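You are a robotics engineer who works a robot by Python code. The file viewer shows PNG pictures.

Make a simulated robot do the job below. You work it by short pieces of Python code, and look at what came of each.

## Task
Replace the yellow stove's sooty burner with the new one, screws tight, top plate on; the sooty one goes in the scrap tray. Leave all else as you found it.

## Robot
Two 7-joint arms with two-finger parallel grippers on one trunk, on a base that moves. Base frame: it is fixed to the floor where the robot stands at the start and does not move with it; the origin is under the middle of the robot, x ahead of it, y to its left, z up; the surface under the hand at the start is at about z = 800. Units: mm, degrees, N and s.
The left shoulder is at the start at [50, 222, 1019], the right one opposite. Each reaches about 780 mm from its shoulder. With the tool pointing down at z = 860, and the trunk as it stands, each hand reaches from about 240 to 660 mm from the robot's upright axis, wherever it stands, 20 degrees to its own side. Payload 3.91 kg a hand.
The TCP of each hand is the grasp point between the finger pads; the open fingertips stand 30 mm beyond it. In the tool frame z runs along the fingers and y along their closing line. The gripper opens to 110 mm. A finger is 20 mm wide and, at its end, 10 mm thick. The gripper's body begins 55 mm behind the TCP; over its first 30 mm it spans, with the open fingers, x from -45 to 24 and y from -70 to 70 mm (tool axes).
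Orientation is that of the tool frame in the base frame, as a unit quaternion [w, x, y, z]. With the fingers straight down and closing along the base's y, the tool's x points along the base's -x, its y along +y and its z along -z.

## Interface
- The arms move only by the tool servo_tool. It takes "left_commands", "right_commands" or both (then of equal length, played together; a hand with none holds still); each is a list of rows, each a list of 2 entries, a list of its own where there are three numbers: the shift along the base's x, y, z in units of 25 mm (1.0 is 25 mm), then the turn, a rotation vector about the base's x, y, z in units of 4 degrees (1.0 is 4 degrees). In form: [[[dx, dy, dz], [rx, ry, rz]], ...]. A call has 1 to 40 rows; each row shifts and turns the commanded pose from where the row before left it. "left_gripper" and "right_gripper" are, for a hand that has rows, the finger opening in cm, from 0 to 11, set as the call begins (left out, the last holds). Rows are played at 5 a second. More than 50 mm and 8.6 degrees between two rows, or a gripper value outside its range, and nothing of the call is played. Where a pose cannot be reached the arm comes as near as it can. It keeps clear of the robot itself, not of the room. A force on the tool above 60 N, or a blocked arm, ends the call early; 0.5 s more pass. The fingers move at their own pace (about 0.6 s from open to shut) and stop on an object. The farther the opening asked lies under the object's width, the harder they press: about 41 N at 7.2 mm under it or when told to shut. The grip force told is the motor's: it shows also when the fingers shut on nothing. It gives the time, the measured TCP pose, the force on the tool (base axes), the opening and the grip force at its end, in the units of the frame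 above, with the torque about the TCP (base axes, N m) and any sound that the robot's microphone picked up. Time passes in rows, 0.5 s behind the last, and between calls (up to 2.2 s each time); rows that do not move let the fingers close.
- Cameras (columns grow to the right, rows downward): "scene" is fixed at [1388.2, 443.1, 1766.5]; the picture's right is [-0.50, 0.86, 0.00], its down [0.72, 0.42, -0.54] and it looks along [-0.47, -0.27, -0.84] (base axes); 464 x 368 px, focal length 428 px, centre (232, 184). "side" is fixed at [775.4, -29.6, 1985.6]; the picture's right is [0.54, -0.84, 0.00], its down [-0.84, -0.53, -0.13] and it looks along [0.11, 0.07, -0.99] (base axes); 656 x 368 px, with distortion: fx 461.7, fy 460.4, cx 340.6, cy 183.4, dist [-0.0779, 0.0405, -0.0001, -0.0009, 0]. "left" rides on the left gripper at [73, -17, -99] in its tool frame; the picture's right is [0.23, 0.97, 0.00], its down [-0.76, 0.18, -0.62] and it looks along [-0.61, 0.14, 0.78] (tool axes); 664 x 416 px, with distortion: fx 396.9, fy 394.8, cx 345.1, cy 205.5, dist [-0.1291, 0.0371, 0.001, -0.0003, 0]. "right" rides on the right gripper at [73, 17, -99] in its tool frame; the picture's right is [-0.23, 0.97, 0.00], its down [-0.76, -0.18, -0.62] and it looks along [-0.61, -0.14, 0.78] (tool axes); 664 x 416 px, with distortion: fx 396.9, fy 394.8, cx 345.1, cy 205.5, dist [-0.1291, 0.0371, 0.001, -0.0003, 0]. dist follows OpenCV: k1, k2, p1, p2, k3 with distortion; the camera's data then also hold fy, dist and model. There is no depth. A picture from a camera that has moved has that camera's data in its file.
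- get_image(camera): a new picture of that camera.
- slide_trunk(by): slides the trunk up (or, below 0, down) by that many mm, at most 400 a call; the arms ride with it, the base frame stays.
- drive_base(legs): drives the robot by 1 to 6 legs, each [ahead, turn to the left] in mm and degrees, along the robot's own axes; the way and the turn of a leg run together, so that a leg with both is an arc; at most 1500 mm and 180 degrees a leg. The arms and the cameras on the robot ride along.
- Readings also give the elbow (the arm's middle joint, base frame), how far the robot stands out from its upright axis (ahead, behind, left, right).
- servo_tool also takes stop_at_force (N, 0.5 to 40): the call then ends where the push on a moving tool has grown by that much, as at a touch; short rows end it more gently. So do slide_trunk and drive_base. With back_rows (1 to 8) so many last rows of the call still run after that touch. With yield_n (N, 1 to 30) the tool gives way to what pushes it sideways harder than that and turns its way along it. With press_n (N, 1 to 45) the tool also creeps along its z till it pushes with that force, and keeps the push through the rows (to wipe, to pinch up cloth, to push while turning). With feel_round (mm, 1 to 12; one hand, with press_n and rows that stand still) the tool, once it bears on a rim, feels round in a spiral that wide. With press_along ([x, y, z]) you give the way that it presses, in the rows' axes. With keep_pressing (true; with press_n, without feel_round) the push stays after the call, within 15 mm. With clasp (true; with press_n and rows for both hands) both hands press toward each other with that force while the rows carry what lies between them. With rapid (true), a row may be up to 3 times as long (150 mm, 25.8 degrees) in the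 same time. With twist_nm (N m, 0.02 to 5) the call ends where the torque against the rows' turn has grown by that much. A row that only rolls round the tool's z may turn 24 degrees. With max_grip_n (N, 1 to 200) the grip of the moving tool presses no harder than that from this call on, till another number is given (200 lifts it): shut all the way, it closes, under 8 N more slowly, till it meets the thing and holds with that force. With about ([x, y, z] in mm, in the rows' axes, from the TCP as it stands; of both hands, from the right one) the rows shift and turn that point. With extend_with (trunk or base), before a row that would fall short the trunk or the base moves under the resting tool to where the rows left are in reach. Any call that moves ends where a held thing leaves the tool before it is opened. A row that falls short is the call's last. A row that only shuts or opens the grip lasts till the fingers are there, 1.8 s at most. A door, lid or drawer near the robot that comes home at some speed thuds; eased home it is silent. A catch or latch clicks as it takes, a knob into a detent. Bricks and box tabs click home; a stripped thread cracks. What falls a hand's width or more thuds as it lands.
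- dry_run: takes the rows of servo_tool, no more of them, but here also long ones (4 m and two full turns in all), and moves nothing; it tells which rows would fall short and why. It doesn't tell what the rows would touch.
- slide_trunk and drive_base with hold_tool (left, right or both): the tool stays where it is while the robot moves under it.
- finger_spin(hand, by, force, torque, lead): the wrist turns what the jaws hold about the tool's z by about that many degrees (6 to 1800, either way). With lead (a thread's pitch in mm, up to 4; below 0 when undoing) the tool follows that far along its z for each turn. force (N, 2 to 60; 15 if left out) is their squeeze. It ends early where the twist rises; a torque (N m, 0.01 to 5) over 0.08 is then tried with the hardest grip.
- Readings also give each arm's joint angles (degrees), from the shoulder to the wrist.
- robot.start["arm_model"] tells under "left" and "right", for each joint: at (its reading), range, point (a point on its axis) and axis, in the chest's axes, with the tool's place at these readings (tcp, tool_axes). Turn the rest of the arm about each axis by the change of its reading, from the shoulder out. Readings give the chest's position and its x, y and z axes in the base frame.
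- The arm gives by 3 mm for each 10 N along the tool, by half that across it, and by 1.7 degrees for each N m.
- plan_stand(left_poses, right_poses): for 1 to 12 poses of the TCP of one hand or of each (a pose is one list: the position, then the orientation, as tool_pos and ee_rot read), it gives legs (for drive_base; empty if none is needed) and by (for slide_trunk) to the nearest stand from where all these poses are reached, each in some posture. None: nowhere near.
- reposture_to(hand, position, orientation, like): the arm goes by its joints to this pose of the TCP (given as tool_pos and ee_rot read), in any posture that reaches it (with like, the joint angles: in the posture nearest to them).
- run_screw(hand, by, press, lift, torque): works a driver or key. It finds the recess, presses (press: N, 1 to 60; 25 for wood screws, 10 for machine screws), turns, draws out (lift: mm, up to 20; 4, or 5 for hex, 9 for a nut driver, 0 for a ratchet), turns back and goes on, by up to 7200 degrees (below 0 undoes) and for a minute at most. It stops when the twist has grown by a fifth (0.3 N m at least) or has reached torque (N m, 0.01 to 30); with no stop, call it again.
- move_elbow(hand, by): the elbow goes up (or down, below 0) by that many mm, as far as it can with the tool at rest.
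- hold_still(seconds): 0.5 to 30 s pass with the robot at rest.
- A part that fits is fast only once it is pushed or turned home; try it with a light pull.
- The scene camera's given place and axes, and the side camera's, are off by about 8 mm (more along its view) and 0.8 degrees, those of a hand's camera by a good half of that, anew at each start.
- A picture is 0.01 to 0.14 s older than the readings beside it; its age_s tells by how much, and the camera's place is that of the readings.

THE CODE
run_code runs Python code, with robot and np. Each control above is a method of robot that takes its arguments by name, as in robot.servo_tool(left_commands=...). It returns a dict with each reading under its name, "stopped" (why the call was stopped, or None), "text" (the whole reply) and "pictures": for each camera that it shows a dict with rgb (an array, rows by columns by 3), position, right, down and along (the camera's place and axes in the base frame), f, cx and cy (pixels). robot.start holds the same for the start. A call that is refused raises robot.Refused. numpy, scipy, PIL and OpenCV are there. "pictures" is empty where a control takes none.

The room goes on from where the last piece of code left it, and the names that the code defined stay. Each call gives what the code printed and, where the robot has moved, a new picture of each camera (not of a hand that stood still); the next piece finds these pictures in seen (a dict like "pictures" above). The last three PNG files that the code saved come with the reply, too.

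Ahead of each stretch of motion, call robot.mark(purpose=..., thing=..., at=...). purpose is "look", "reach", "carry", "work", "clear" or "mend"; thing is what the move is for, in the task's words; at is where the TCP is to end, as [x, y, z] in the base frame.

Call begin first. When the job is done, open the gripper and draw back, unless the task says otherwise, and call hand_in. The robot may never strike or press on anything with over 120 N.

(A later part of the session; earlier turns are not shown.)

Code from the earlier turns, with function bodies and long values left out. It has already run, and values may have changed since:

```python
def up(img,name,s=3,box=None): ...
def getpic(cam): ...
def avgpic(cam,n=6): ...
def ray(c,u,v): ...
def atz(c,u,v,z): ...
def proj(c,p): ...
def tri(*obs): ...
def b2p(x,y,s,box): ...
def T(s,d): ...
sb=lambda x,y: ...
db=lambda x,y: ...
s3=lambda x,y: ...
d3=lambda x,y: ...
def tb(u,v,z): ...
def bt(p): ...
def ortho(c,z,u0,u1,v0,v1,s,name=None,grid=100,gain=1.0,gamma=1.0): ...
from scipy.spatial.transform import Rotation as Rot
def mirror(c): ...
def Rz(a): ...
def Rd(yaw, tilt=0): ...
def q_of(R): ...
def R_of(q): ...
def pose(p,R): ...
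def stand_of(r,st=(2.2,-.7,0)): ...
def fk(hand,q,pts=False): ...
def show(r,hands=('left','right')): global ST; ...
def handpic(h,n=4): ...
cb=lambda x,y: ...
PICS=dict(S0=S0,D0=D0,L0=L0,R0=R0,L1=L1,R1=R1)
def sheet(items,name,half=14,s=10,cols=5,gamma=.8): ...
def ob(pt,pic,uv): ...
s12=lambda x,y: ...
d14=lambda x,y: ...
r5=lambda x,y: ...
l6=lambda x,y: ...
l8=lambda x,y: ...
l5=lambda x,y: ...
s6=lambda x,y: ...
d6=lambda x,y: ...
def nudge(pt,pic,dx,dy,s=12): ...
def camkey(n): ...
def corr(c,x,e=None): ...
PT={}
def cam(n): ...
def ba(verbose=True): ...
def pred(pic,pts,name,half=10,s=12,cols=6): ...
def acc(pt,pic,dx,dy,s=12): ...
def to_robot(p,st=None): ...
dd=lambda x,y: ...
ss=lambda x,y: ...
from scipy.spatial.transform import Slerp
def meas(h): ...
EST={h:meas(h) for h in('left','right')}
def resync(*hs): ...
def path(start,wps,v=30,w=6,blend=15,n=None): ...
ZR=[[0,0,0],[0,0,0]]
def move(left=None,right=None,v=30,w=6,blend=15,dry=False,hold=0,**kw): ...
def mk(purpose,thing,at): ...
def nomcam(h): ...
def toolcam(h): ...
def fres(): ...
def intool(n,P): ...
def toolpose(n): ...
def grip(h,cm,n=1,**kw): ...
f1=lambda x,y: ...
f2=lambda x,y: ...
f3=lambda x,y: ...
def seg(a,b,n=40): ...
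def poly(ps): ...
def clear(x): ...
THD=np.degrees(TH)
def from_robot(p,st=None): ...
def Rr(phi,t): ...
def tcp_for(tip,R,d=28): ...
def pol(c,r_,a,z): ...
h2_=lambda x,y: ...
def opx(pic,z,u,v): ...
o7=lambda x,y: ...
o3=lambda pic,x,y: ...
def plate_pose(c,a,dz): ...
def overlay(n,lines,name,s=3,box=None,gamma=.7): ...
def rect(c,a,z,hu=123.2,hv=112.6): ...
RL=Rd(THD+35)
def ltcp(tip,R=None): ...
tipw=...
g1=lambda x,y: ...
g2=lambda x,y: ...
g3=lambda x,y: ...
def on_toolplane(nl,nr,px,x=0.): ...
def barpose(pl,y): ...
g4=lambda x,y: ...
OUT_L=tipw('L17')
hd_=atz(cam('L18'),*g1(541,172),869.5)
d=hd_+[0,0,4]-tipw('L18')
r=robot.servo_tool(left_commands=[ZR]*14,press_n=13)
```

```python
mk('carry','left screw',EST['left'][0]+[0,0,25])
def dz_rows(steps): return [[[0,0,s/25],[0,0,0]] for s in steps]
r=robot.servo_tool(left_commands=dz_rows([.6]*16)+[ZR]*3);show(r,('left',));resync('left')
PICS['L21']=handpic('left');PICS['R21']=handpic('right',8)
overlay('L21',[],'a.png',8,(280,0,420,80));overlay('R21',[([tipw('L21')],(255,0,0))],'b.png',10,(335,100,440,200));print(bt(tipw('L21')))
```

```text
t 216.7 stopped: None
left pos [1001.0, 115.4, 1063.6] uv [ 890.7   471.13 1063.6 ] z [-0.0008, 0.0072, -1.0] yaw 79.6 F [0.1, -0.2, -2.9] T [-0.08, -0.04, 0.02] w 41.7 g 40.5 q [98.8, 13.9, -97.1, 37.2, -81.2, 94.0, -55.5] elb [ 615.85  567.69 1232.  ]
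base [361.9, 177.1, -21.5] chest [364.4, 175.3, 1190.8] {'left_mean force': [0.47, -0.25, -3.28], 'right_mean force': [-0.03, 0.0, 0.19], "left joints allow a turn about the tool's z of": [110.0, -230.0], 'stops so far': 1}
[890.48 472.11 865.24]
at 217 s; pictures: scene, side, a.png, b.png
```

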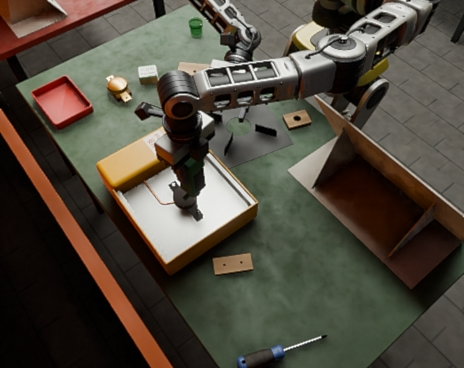

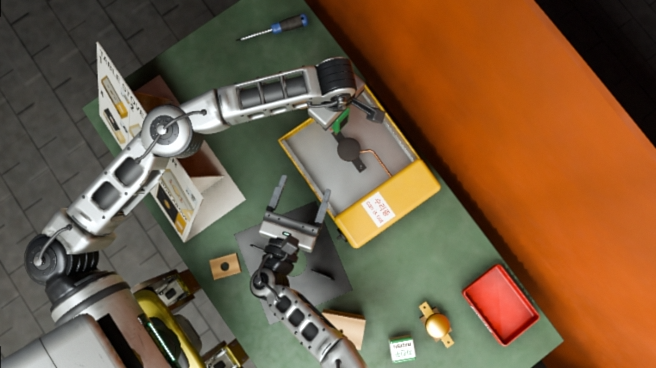

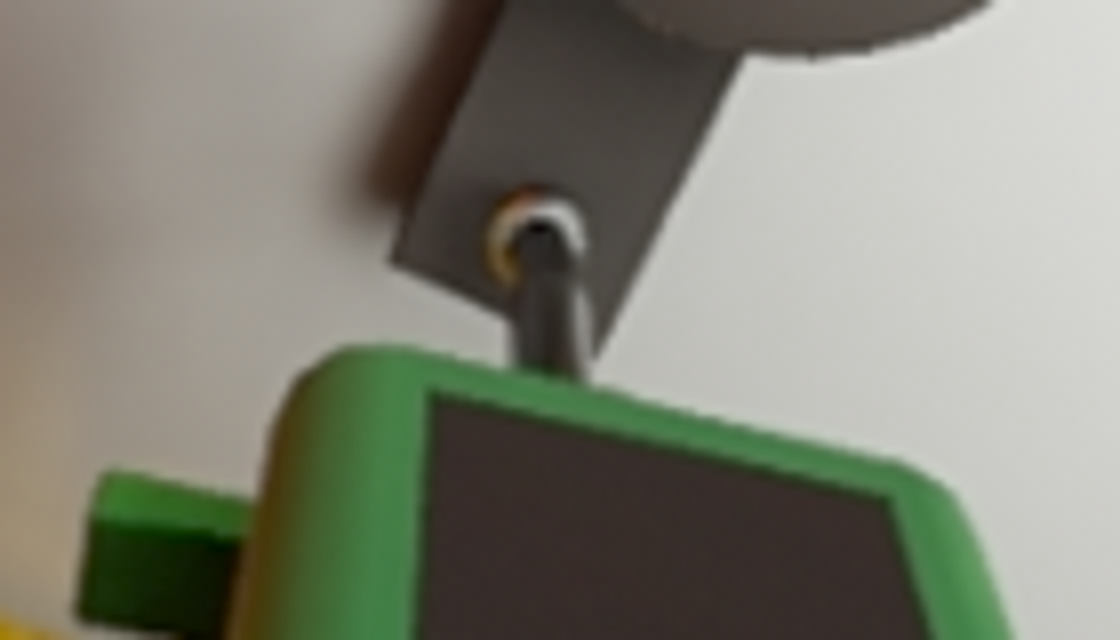

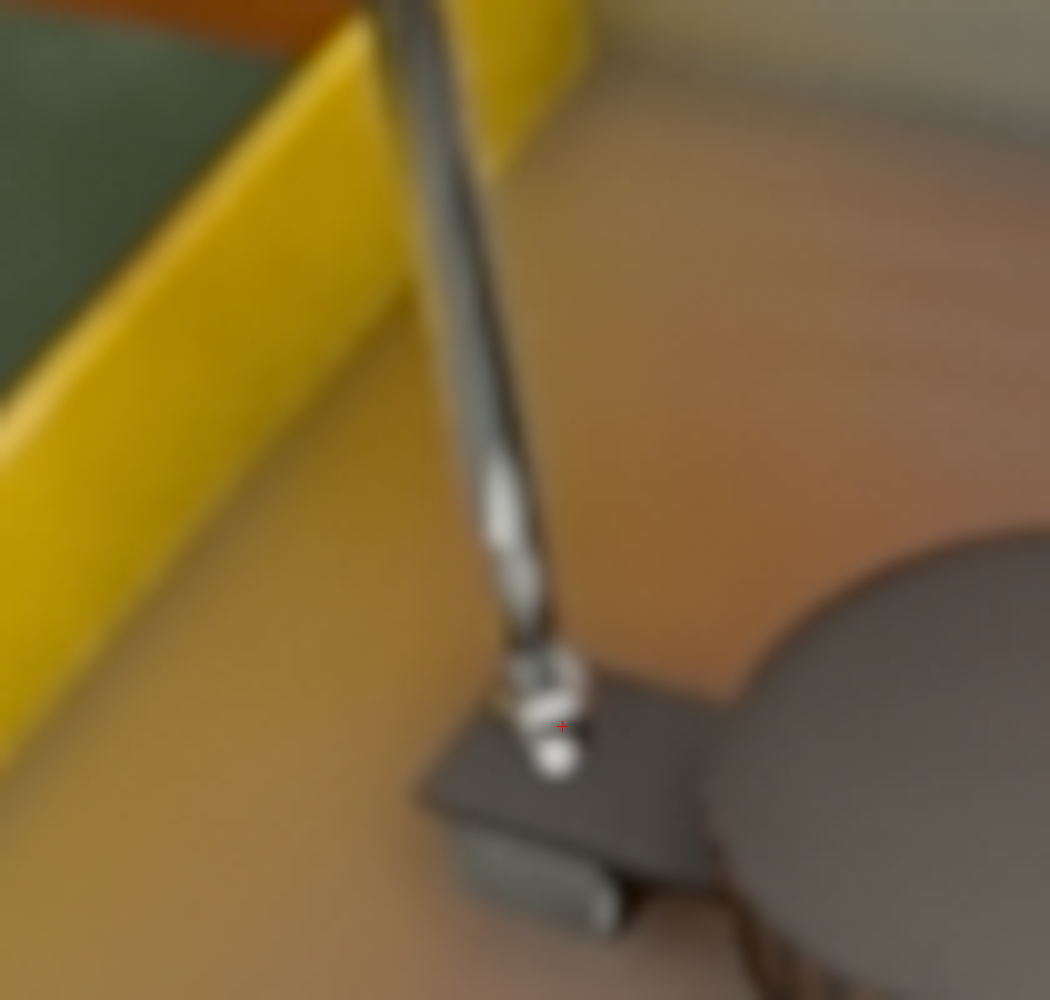

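```python
rows=[[[.12/25,-.25/25,0],[0,0,0]]]*2+dz_rows([.6]*10+[1.]*4)+[ZR]*3
r=robot.servo_tool(left_commands=rows);show(r,('left',));resync('left')
PICS['L22']=handpic('left');PICS['R22']=handpic('right',8)
overlay('L22',[],'a.png',8,(280,0,420,80));overlay('R22',[([tipw('L22')],(255,0,0))],'b.png',10,(335,100,440,200));print(bt(tipw('L22')))
```

```text
t 220.6 stopped: None
left pos [1000.3, 116.7, 1075.2] uv [ 889.58  472.09 1075.2 ] z [-0.0008, 0.0072, -1.0] yaw 79.6 F [-0.7, 0.2, -3.3] T [0.01, 0.0, -0.02] w 41.7 g 40.3 q [99.6, 13.1, -96.9, 35.5, -81.0, 95.2, -56.3] elb [ 615.54  561.34 1239.5 ]
base [361.9, 177.1, -21.5] chest [364.4, 175.3, 1190.8] {'left_mean force': [-0.03, -0.18, -2.94], 'right_mean force': [0.26, 0.58, 0.14], "left joints allow a turn about the tool's z of": [110.0, -230.0], 'stops so far': 1}
[890.19 472.03 877.  ]
at 221 s; pictures: scene, left, side, a.png, b.png
```

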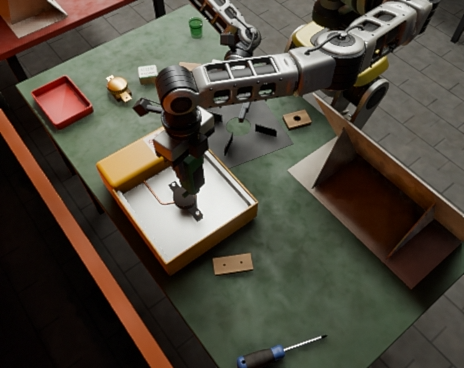

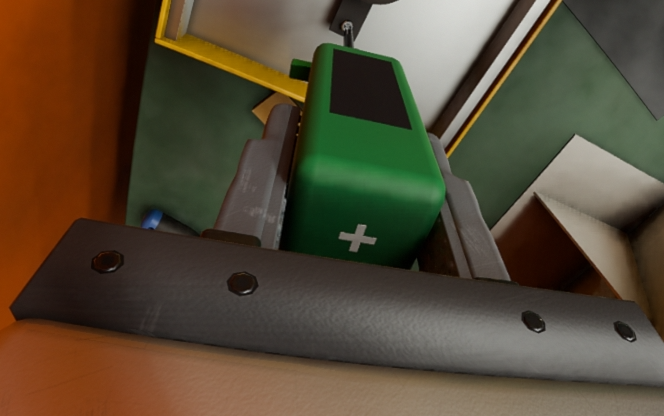

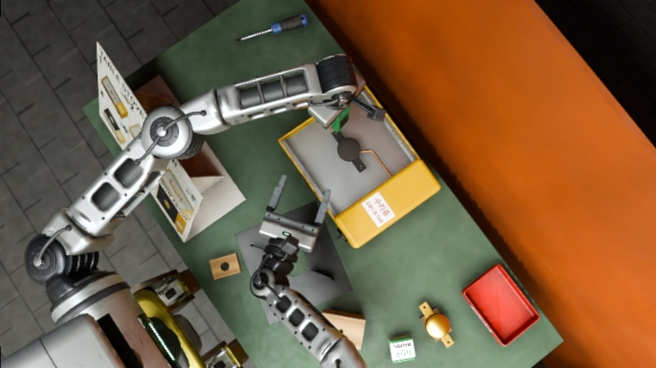

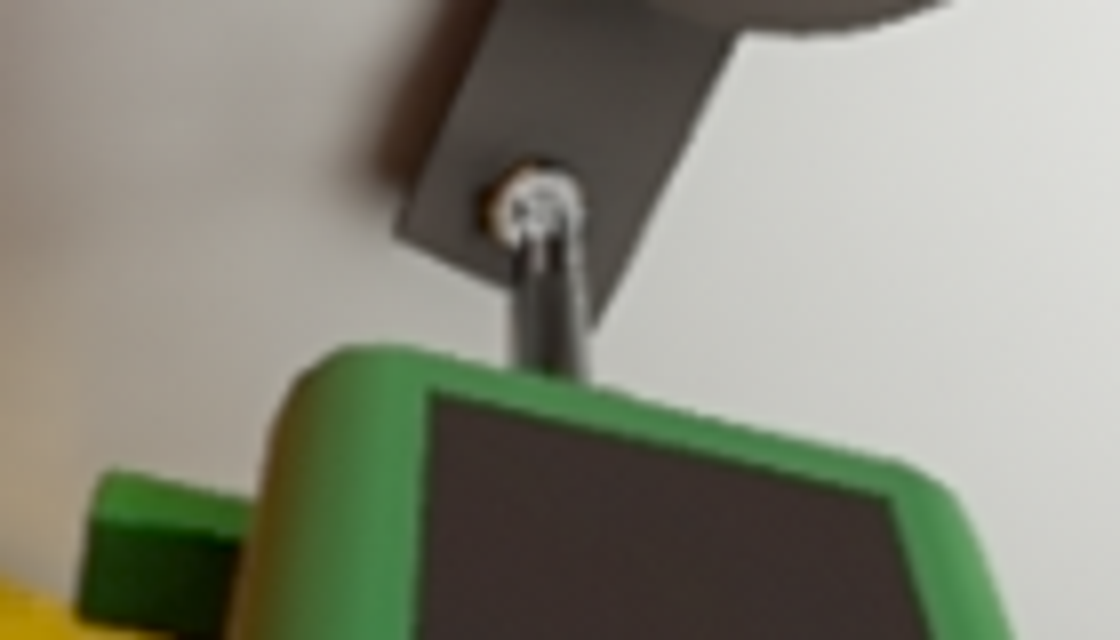

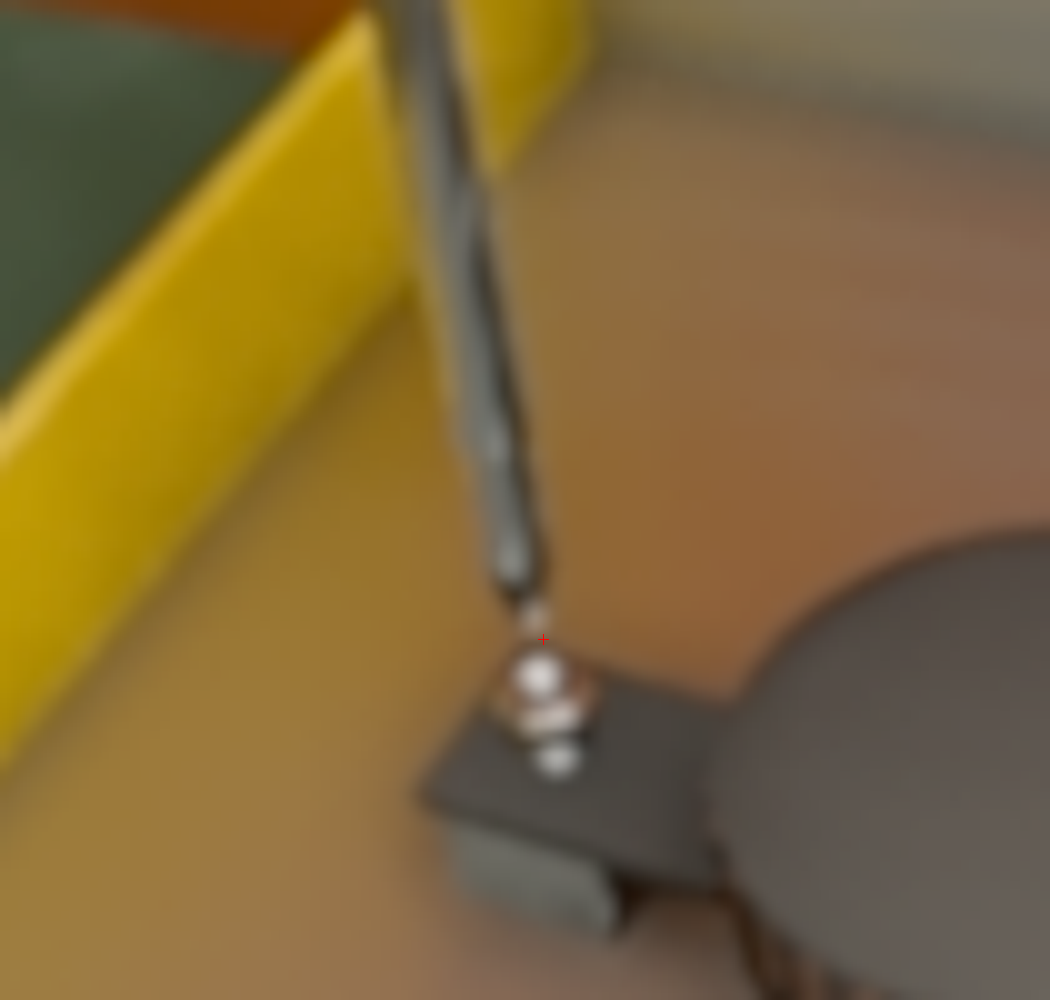

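```python
o,d=ray(toolcam('left'),*g1(540,229));TIP=o+d*(195.6-o[2])/d[2];print(TIP)
def rigid2(A,B):
    A=np.array(A)[:,:2];B=np.array(B)[:,:2];a=A-A.mean(0);b=B-B.mean(0)
    th=np.arctan2((a[:,0]*b[:,1]-a[:,1]*b[:,0]).sum(),(a*b).sum());R=Rz(np.degrees(th))
    return R,np.append(B.mean(0)-R[:2,:2]@A.mean(0),0),np.degrees(th)
ks=['svNL','svFL','sL','sR'];Rs2,ts2,th2=rigid2([PT[k] for k in ks],[PT[k+'2'] for k in ks]);print(th2,[(Rs2@PT[k]+ts2-PT[k+'2']).round(1) for k in ks])
sR=Rs2@PT['sR']+ts2;sR[2]=865.5;sL=Rs2@PT['sL']+ts2;sL[2]=865.5;print(bt(sR),bt(sL))
def lean(R,phi,t):
    a=np.radians(phi+THD);return Rot.from_rotvec(np.radians(t)*np.array([np.sin(a),-np.cos(a),0])).as_matrix()@R
for t in (0,1.5):
    R=lean(RL,-15,t);print(bt(R[:,2]))
    for e in (0,5,10,15):
        print(t,e,end=' ');move(left=[(ltcp(sR+tb(e,0,25),R),R),(ltcp(sR+tb(e,0,0),R),R)],dry=True)
```

```text
[  0.73  -0.47 195.6 ]
-0.930927583234664 [array([ 0.1, -0.1, -0.3]), array([-0.2,  0.3, -0.5]), array([ 0.9,  0.3, -1.5]), array([-0.8, -0.5, -2.2])]
[887.02 368.68 865.5 ] [890.11 472.86 865.5 ]
[ 0.  0. -1.]
0 0 dry 14 every row is in reach
0 5 dry 14 every row is in reach
0 10 dry 14 left hand would fall short: row 11 (row 11: the arm is stretched; short by 10.0 mm and 6.0 degrees; the last pose is in reach with the trunk moved by 50.0 mm; with extend_with the robot looks for a place from which the rows are in reach)
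0 15 dry 14 left hand would fall short: row 10, 11 (row 10: the arm is stretched; short by 11.0 mm and 6.0 degrees; no clear posture reaches the last pose from here; it does with the base 100.0 mm ahead and 0.0 to the left; it does with the tool turned by [-29.0, -7.0, 0.0] degrees about the base axes; with extend_with the robot looks for a place from which the rows are in reach)
[ 0.03 -0.01 -1.  ]
1.5 0 dry 14 every row is in reach
1.5 5 dry 14 every row is in reach
1.5 10 dry 14 every row is in reach
1.5 15 dry 14 every row is in reach
at 221 s; pictures: scene, side
```

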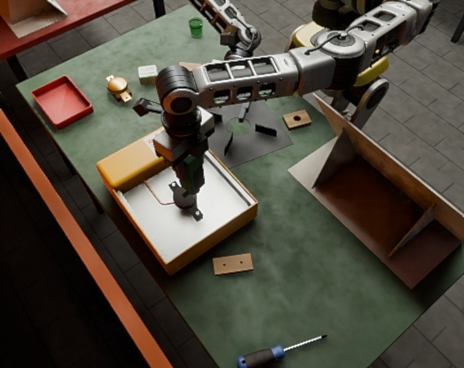

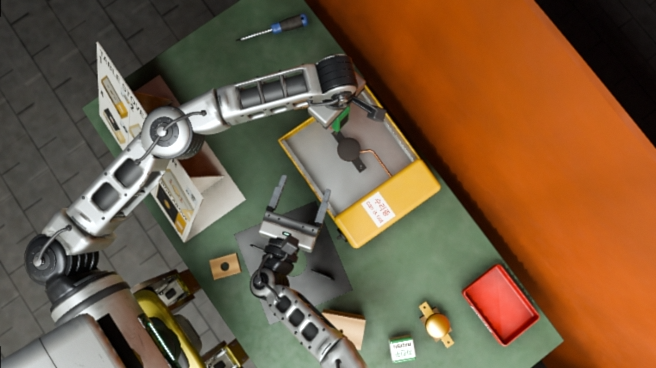

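```python
RL2=lean(RL,-15,1.5)
Rmid=Slerp([0,1],Rot.from_matrix([EST['left'][1],RL2]))([.15,.9]).as_matrix()
wl=[(ltcp(sL+tb(-3,-8,38),Rmid[0]),Rmid[0]),(ltcp(sR+tb(-2,8,38),Rmid[1]),Rmid[1]),(ltcp(sR+[0,0,16],RL2),RL2)]
mk('reach','right screw',ltcp(sR+[0,0,6],RL2))
r=move(left=wl,v=22,w=7,blend=6)
PICS['L23']=handpic('left');PICS['R23']=handpic('right',6)
overlay('L23',[([sR],(0,255,255)),([tipw('L23')],(255,0,0))],'a.png',8,(280,0,460,100));overlay('R23',[([tipw('L23')],(255,0,0))],'b.png',5,(335,60,560,260));print(bt(tipw('L23')))
```

```text
t 223.5 stopped: None
left pos [955.2, 25.2, 1077.2] uv [ 880.8   370.46 1077.2 ] z [0.0185, -0.02, -0.9996] yaw 13.5 F [-0.3, -0.3, -2.9] T [0.03, 0.03, 0.02] w 41.7 g 40.8 q [99.1, 2.1, -93.9, 32.9, -82.3, 94.1, -113.6] elb [ 622.59  503.88 1236.3 ]
base [361.9, 177.2, -21.5] chest [364.3, 175.4, 1190.8] {"left joints allow a turn about the tool's z of": [60.0, -280.0], 'stops so far': 1}
  err left [-1.62  0.26  0.16] [-0.25  0.15 -0.15]
[886.02 367.38 881.07]
at 223 s; pictures: scene, left, side, a.png, b.png
```

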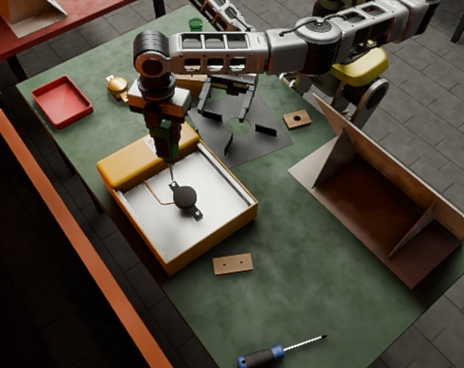

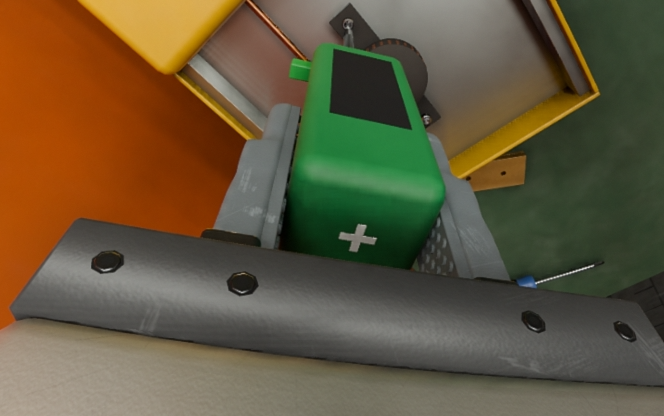

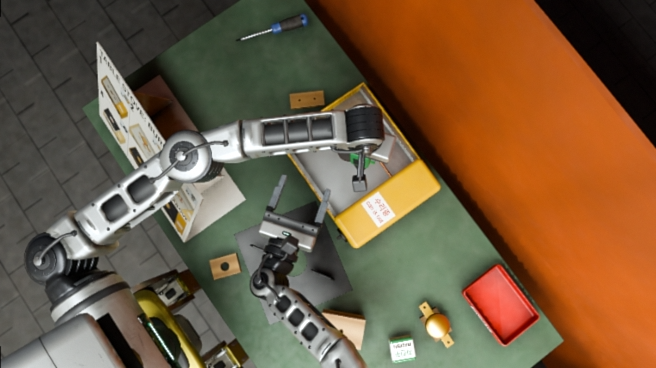

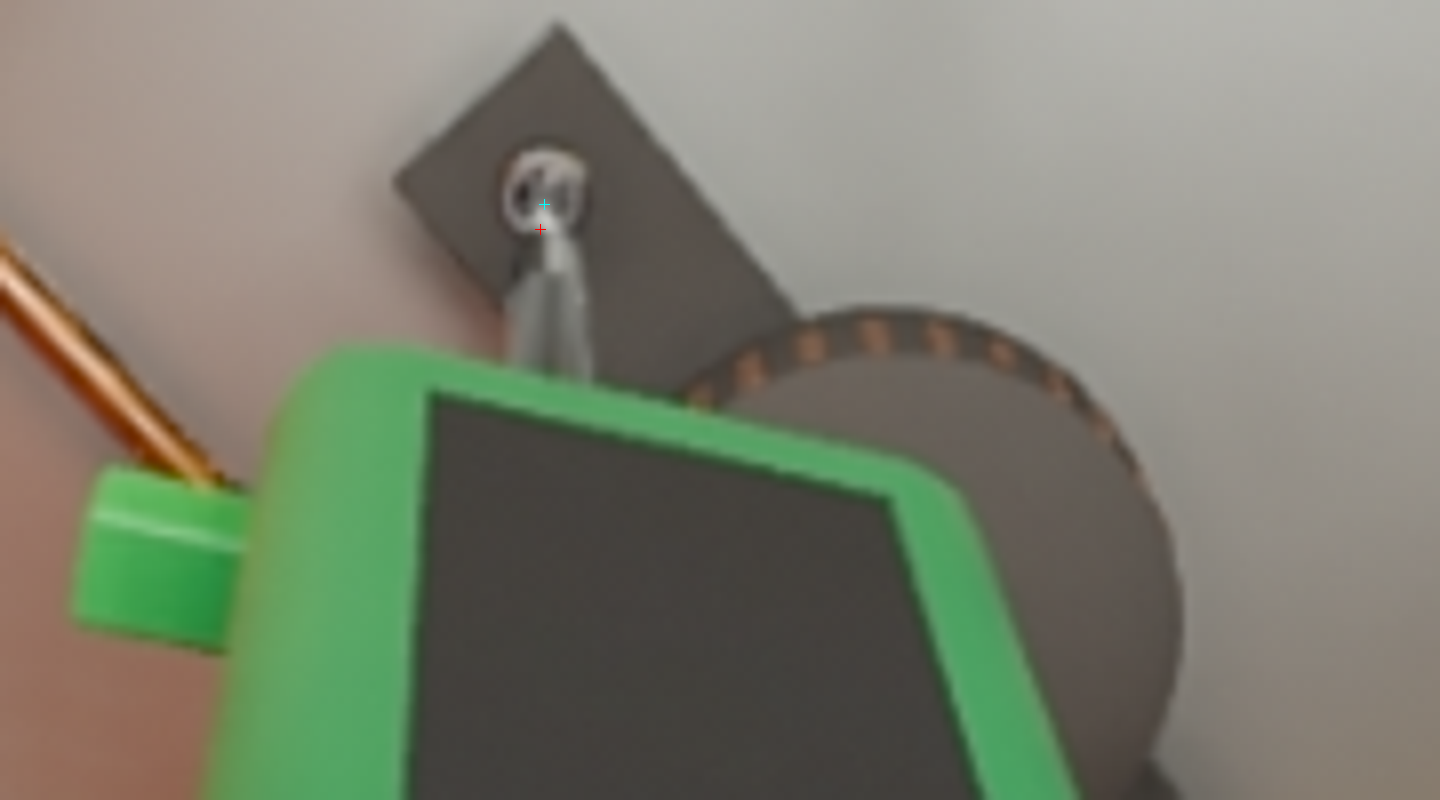

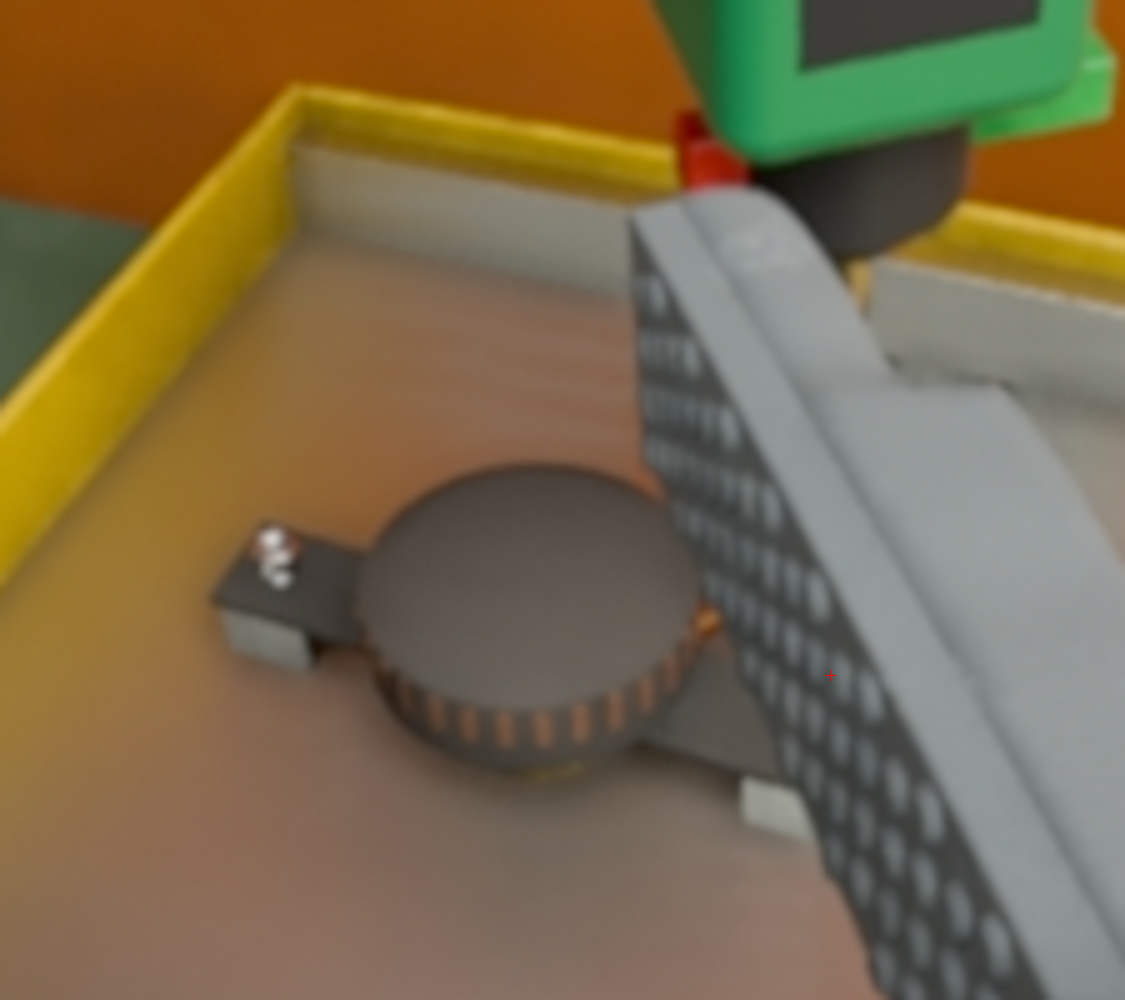

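```python
hd_=atz(cam('L23'),*g1(546,195),865.5);print(bt(hd_))
d=hd_-RL2[:,2]*6-tipw('L23');print(d)
r=move(left=[(EST['left'][0]+d,None)],v=10)
AIM_R=EST['left']
mk('work','right screw',EST['left'][0])
r=robot.run_screw(hand='left',by=-7200,press=14,lift=10);show(r,('left',));resync('left')
PICS['L24']=handpic('left');PICS['R24']=handpic('right',4)
overlay('L24',[([sR],(0,255,255))],'a.png',8,(280,0,460,100));print(bt(tipw('L24')))
```

```text
[886.32 368.18 865.5 ]
[ 0.45  0.73 -9.57]
t 224.0 stopped: None
left pos [958.0, 25.4, 1066.3] uv [ 883.33  371.66 1066.3 ] z [0.0202, -0.0177, -0.9996] yaw 13.5 F [-0.7, 0.0, -3.3] T [0.0, 0.03, 0.03] w 41.7 g 40.5 q [98.1, 2.3, -94.2, 33.1, -82.6, 93.1, -113.6] elb [ 619.38  507.45 1230.9 ]
base [361.9, 177.1, -21.5] chest [364.4, 175.2, 1190.8] {"left joints allow a turn about the tool's z of": [60.0, -280.0], 'stops so far': 1}
  err left [ 1.22 -0.35 -1.22] [-0.05  0.   -0.1 ]
t 303.8 stopped: it comes no further out
left pos [957.1, 26.8, 1063.0] uv [ 881.99  372.64 1063.  ] z [0.0152, -0.0264, -0.9995] yaw 13.4 F [0.0, 0.0, -3.5] T [0.04, 0.0, 0.0] w 41.7 g 40.4 q [97.6, 3.1, -93.5, 34.2, -83.0, 92.8, -113.4] elb [ 624.66  510.15 1226.2 ]
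base [361.9, 177.1, -21.5] chest [364.3, 175.3, 1190.8] {'stops so far': 1, 'turned': 0.0}
[885.94 367.78 867.56]
at 304 s; pictures: scene, left, side, a.png
```

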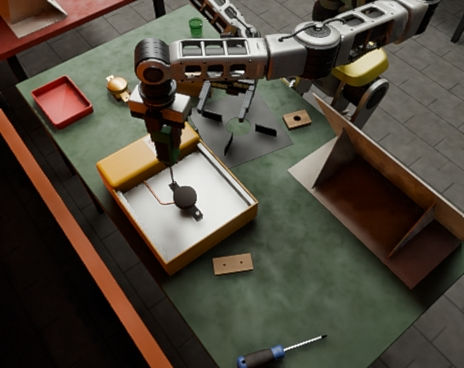

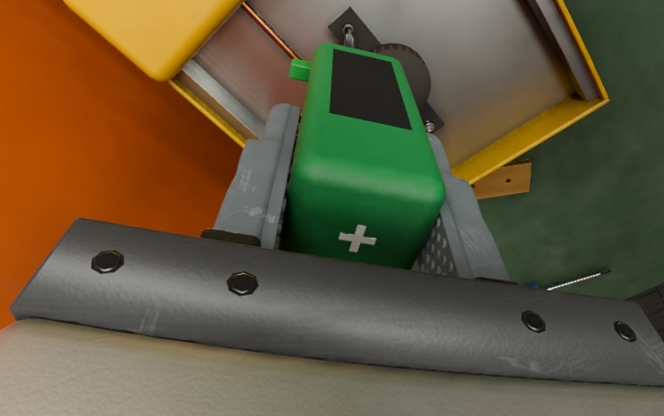

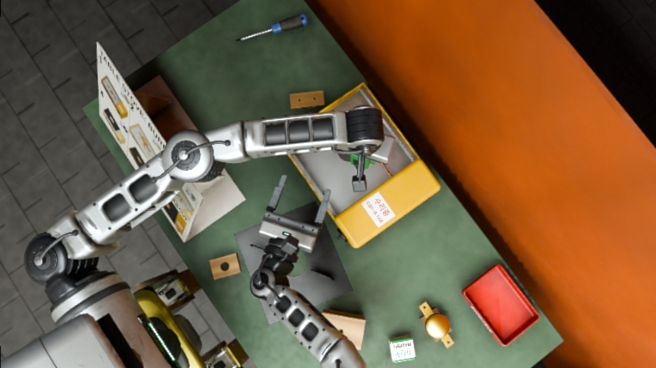

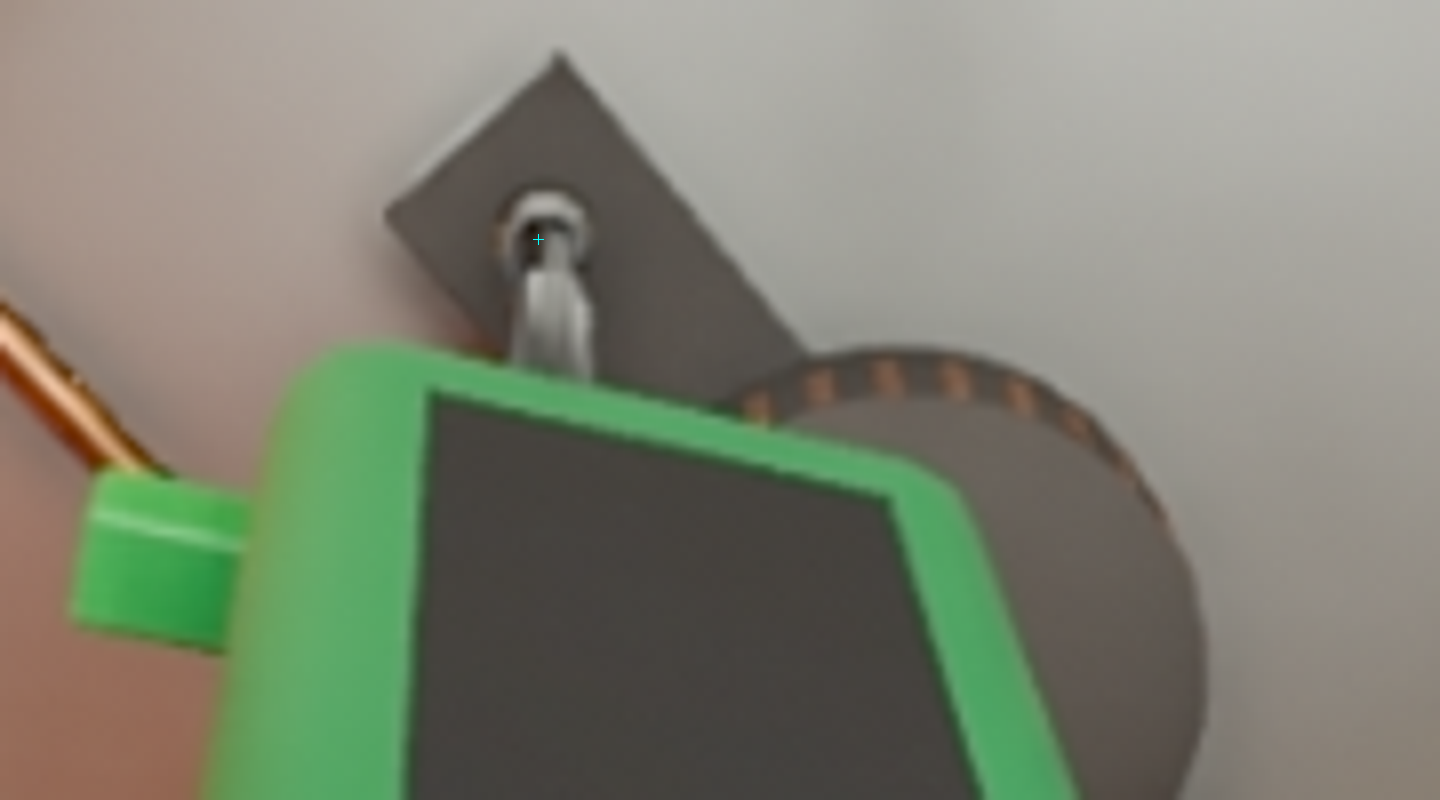

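```python
OUT_R=tipw('L24')
mk('carry','right screw',EST['left'][0]+[0,0,20])
rows=[[[0,.25/25,0],[0,0,0]]]+dz_rows([.6]*8+[1.5]*10)+[ZR]*2
r=robot.servo_tool(left_commands=rows);show(r,('left',));resync('left')
PICS['L25']=handpic('left');PICS['R25']=handpic('right',8);PICS['S25']=avgpic('scene',6);PICS['D25']=avgpic('side',6)
overlay('L25',[([sR],(0,255,255))],'a.png',7,(280,0,480,150));overlay('R25',[([PT[k]],(0,255,255)) for k in('svNL2','svFL2')],'b.png',5,(240,60,520,260));overlay('S25',[([PT[k]],(0,255,255)) for k in('svNL2','svFL2')],'c.png',8,(140,150,270,280));print(bt(tipw('L25')))
```

```text
t 308.1 stopped: None
left pos [957.6, 26.8, 1082.0] uv [ 882.45  372.82 1082.  ] z [0.0152, -0.0264, -0.9995] yaw 13.5 F [0.4, 0.5, -3.5] T [0.02, 0.01, 0.0] w 41.7 g 40.8 q [99.4, 1.9, -93.0, 31.7, -82.6, 94.8, -114.6] elb [ 619.5   500.52 1238.9 ]
base [361.9, 177.1, -21.5] chest [364.4, 175.3, 1190.8] {'left_mean force': [-0.37, 0.19, -3.17], 'right_mean force': [-0.27, 0.16, -0.11], "left joints allow a turn about the tool's z of": [50.0, -280.0], 'stops so far': 1}
[886.74 367.3  885.61]
at 308 s; pictures: scene, left, side, a.png, b.png, c.png
```

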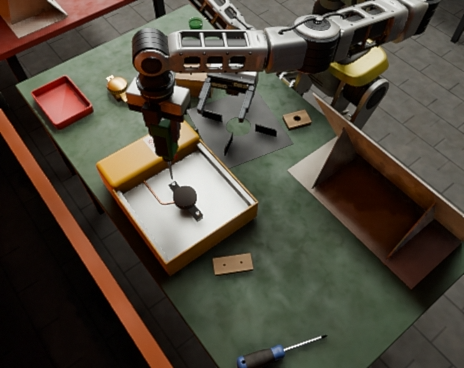

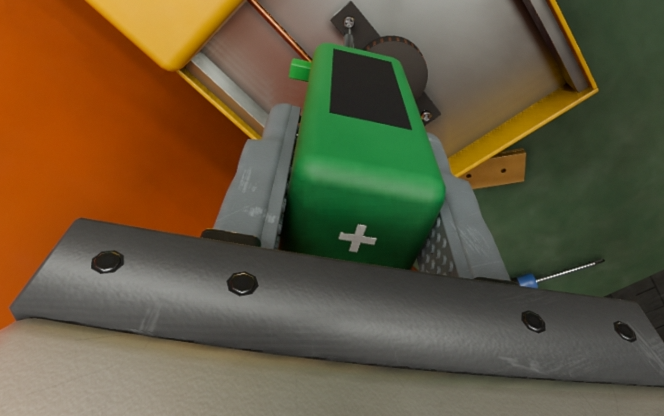

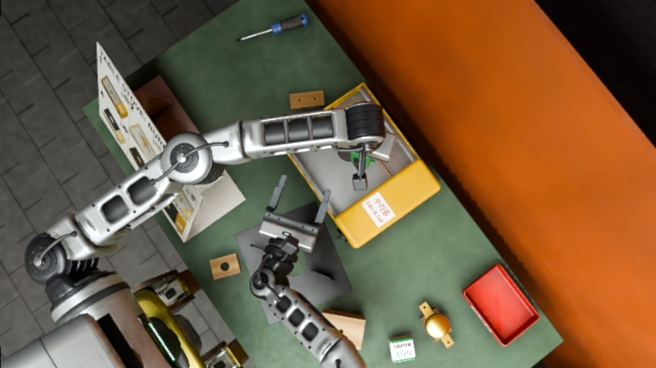

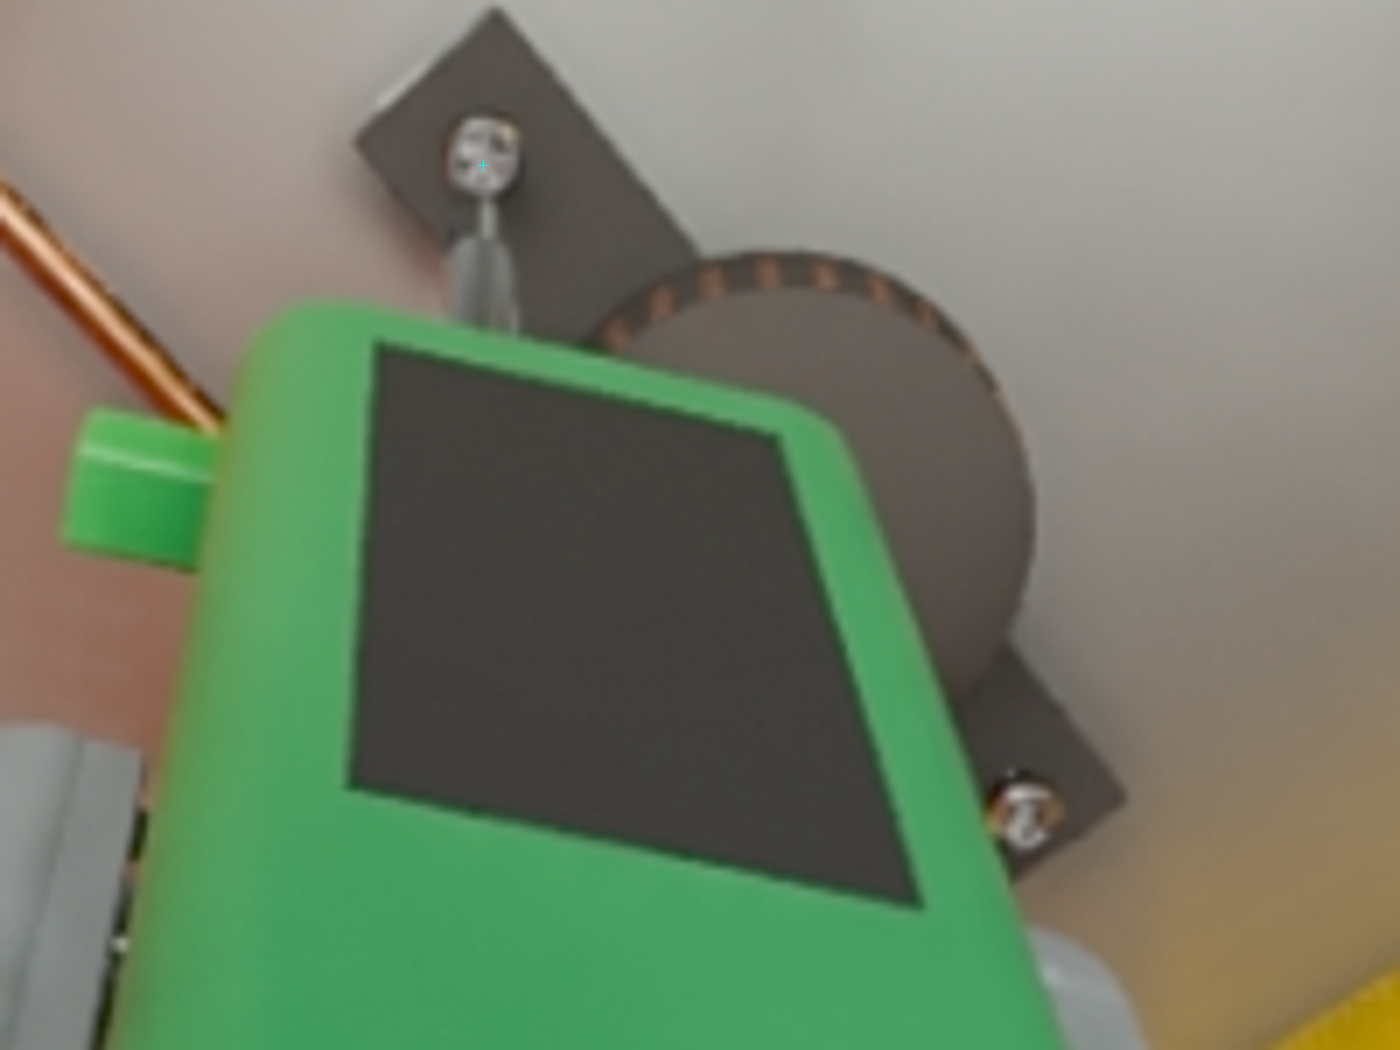

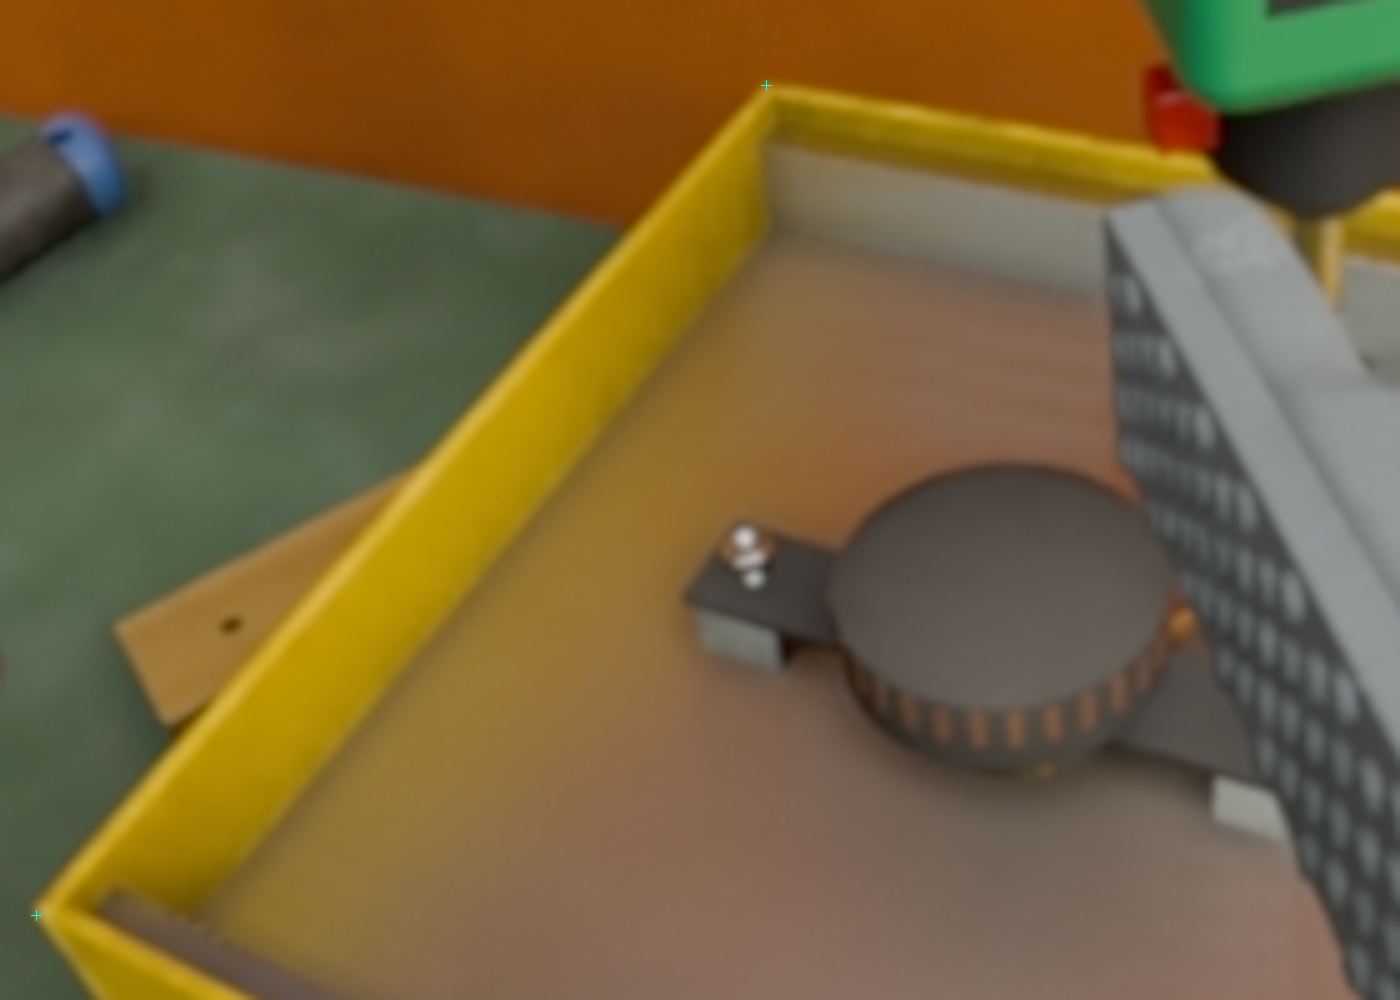

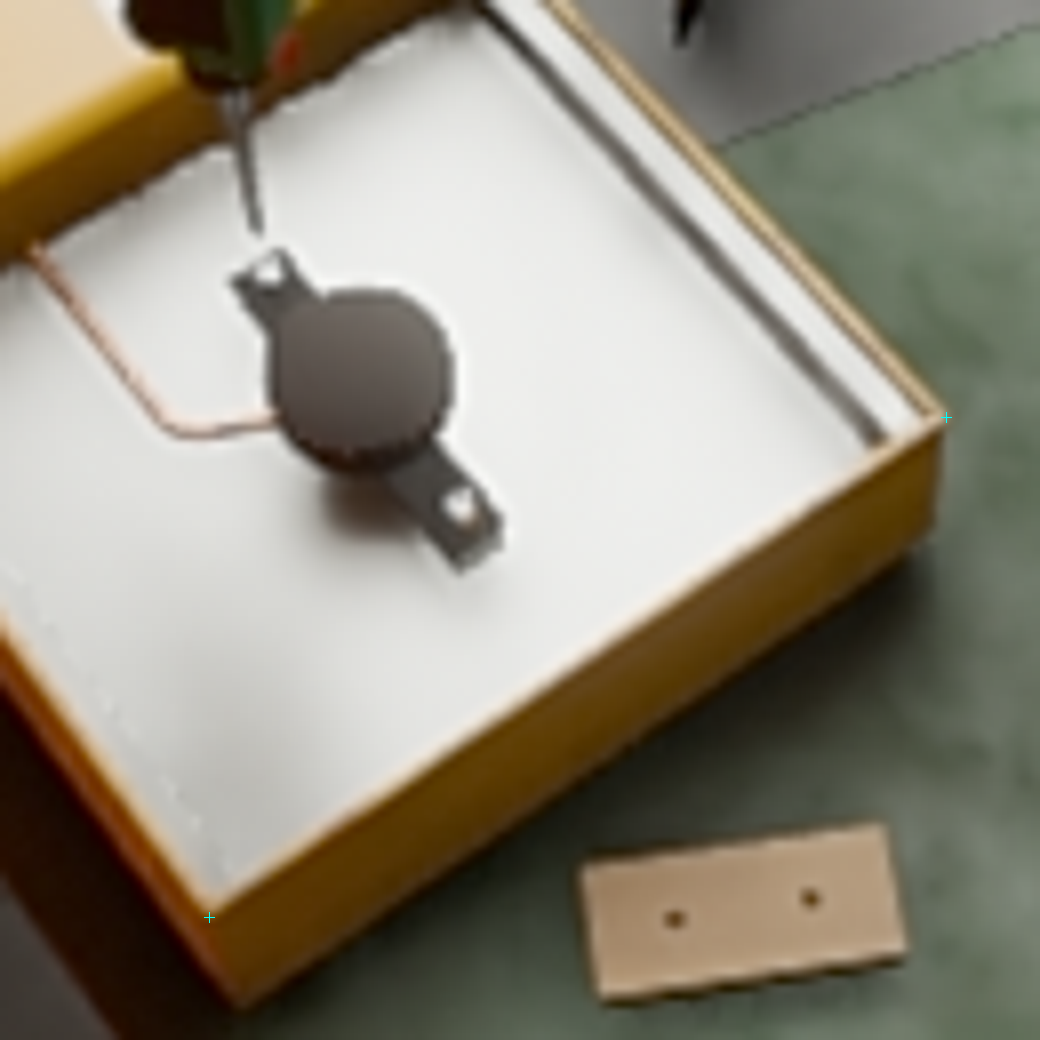

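```python
def toolpt(h,px,x): o,d=ray(toolcam(h),*px);return o+d*(x-o[0])/d[0]
for px in [(584,274),(556,277),(535,288),(520,340),(512,370),(478,388),(440,490),(406,607)]: print(px,toolpt('right',h2_(*px),10))
for px in [(762,234),(805,228),(823,238),(843,308),(875,312),(910,430),(950,540)]: print(px,toolpt('right',h2_(*px),10))
def circ(c,r_,z,n=60): return np.array([pol(c,r_,a,z) for a in np.linspace(0,360,n)])
BC=bt((sL+sR)/2)[:2];print(BC)
ln=[(circ(BC,29,877),(0,255,255)),(circ(BC,29,862),(255,0,0)),(rect(BC,-1.5,862,10.5,62),(255,255,0))]
overlay('R25',ln,'a.png',8,(360,135,510,240));overlay('L25',ln,'b.png',7,(310,0,460,140))
print(tri((cam('R25'),*b2p(748,547,5,(240,60))),(cam('L25'),*b2p(1024,815,7,(280,0)))),sL)
rb=[tri((cam('R6'),204,126),(cam('D0'),*db(694,642))),tri((cam('R6'),240,136),(cam('D0'),*db(672,524)))];print([bt(x[0]) for x in rb],rb)
```

```text
(584, 274) [ 10.   -15.34  28.59]
(556, 277) [ 10.   -20.61  29.68]
(535, 288) [ 10.   -24.12  27.27]
(520, 340) [ 10.   -23.99  11.08]
(512, 370) [ 10.   -23.83   3.02]
(478, 388) [ 10.   -28.66   0.02]
(440, 490) [ 10.   -29.24 -21.19]
(406, 607) [ 10.   -28.67 -39.64]
(762, 234) [10.   15.91 29.86]
(805, 228) [10.   23.14 28.96]
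(823, 238) [10.   25.54 24.27]
(843, 308) [10.   25.45  2.73]
(875, 312) [10.   29.51  0.28]
(910, 430) [ 10.    28.94 -24.6 ]
(950, 540) [ 10.    29.35 -41.24]
[888.56 420.77]
(array([998.1 , 115.44, 871.78]), [1.2, 1.2]) [1001.08  117.23  865.5 ]
[array([714.22, -91.33, 814.8 ]), array([736.75, -44.07, 825.25])] [(array([ 632.26, -344.53,  814.8 ]), [3.0, 3.0]), (array([ 670.42, -308.68,  825.25]), [1.8, 1.8])]
at 308 s; pictures: a.png, b.png
```

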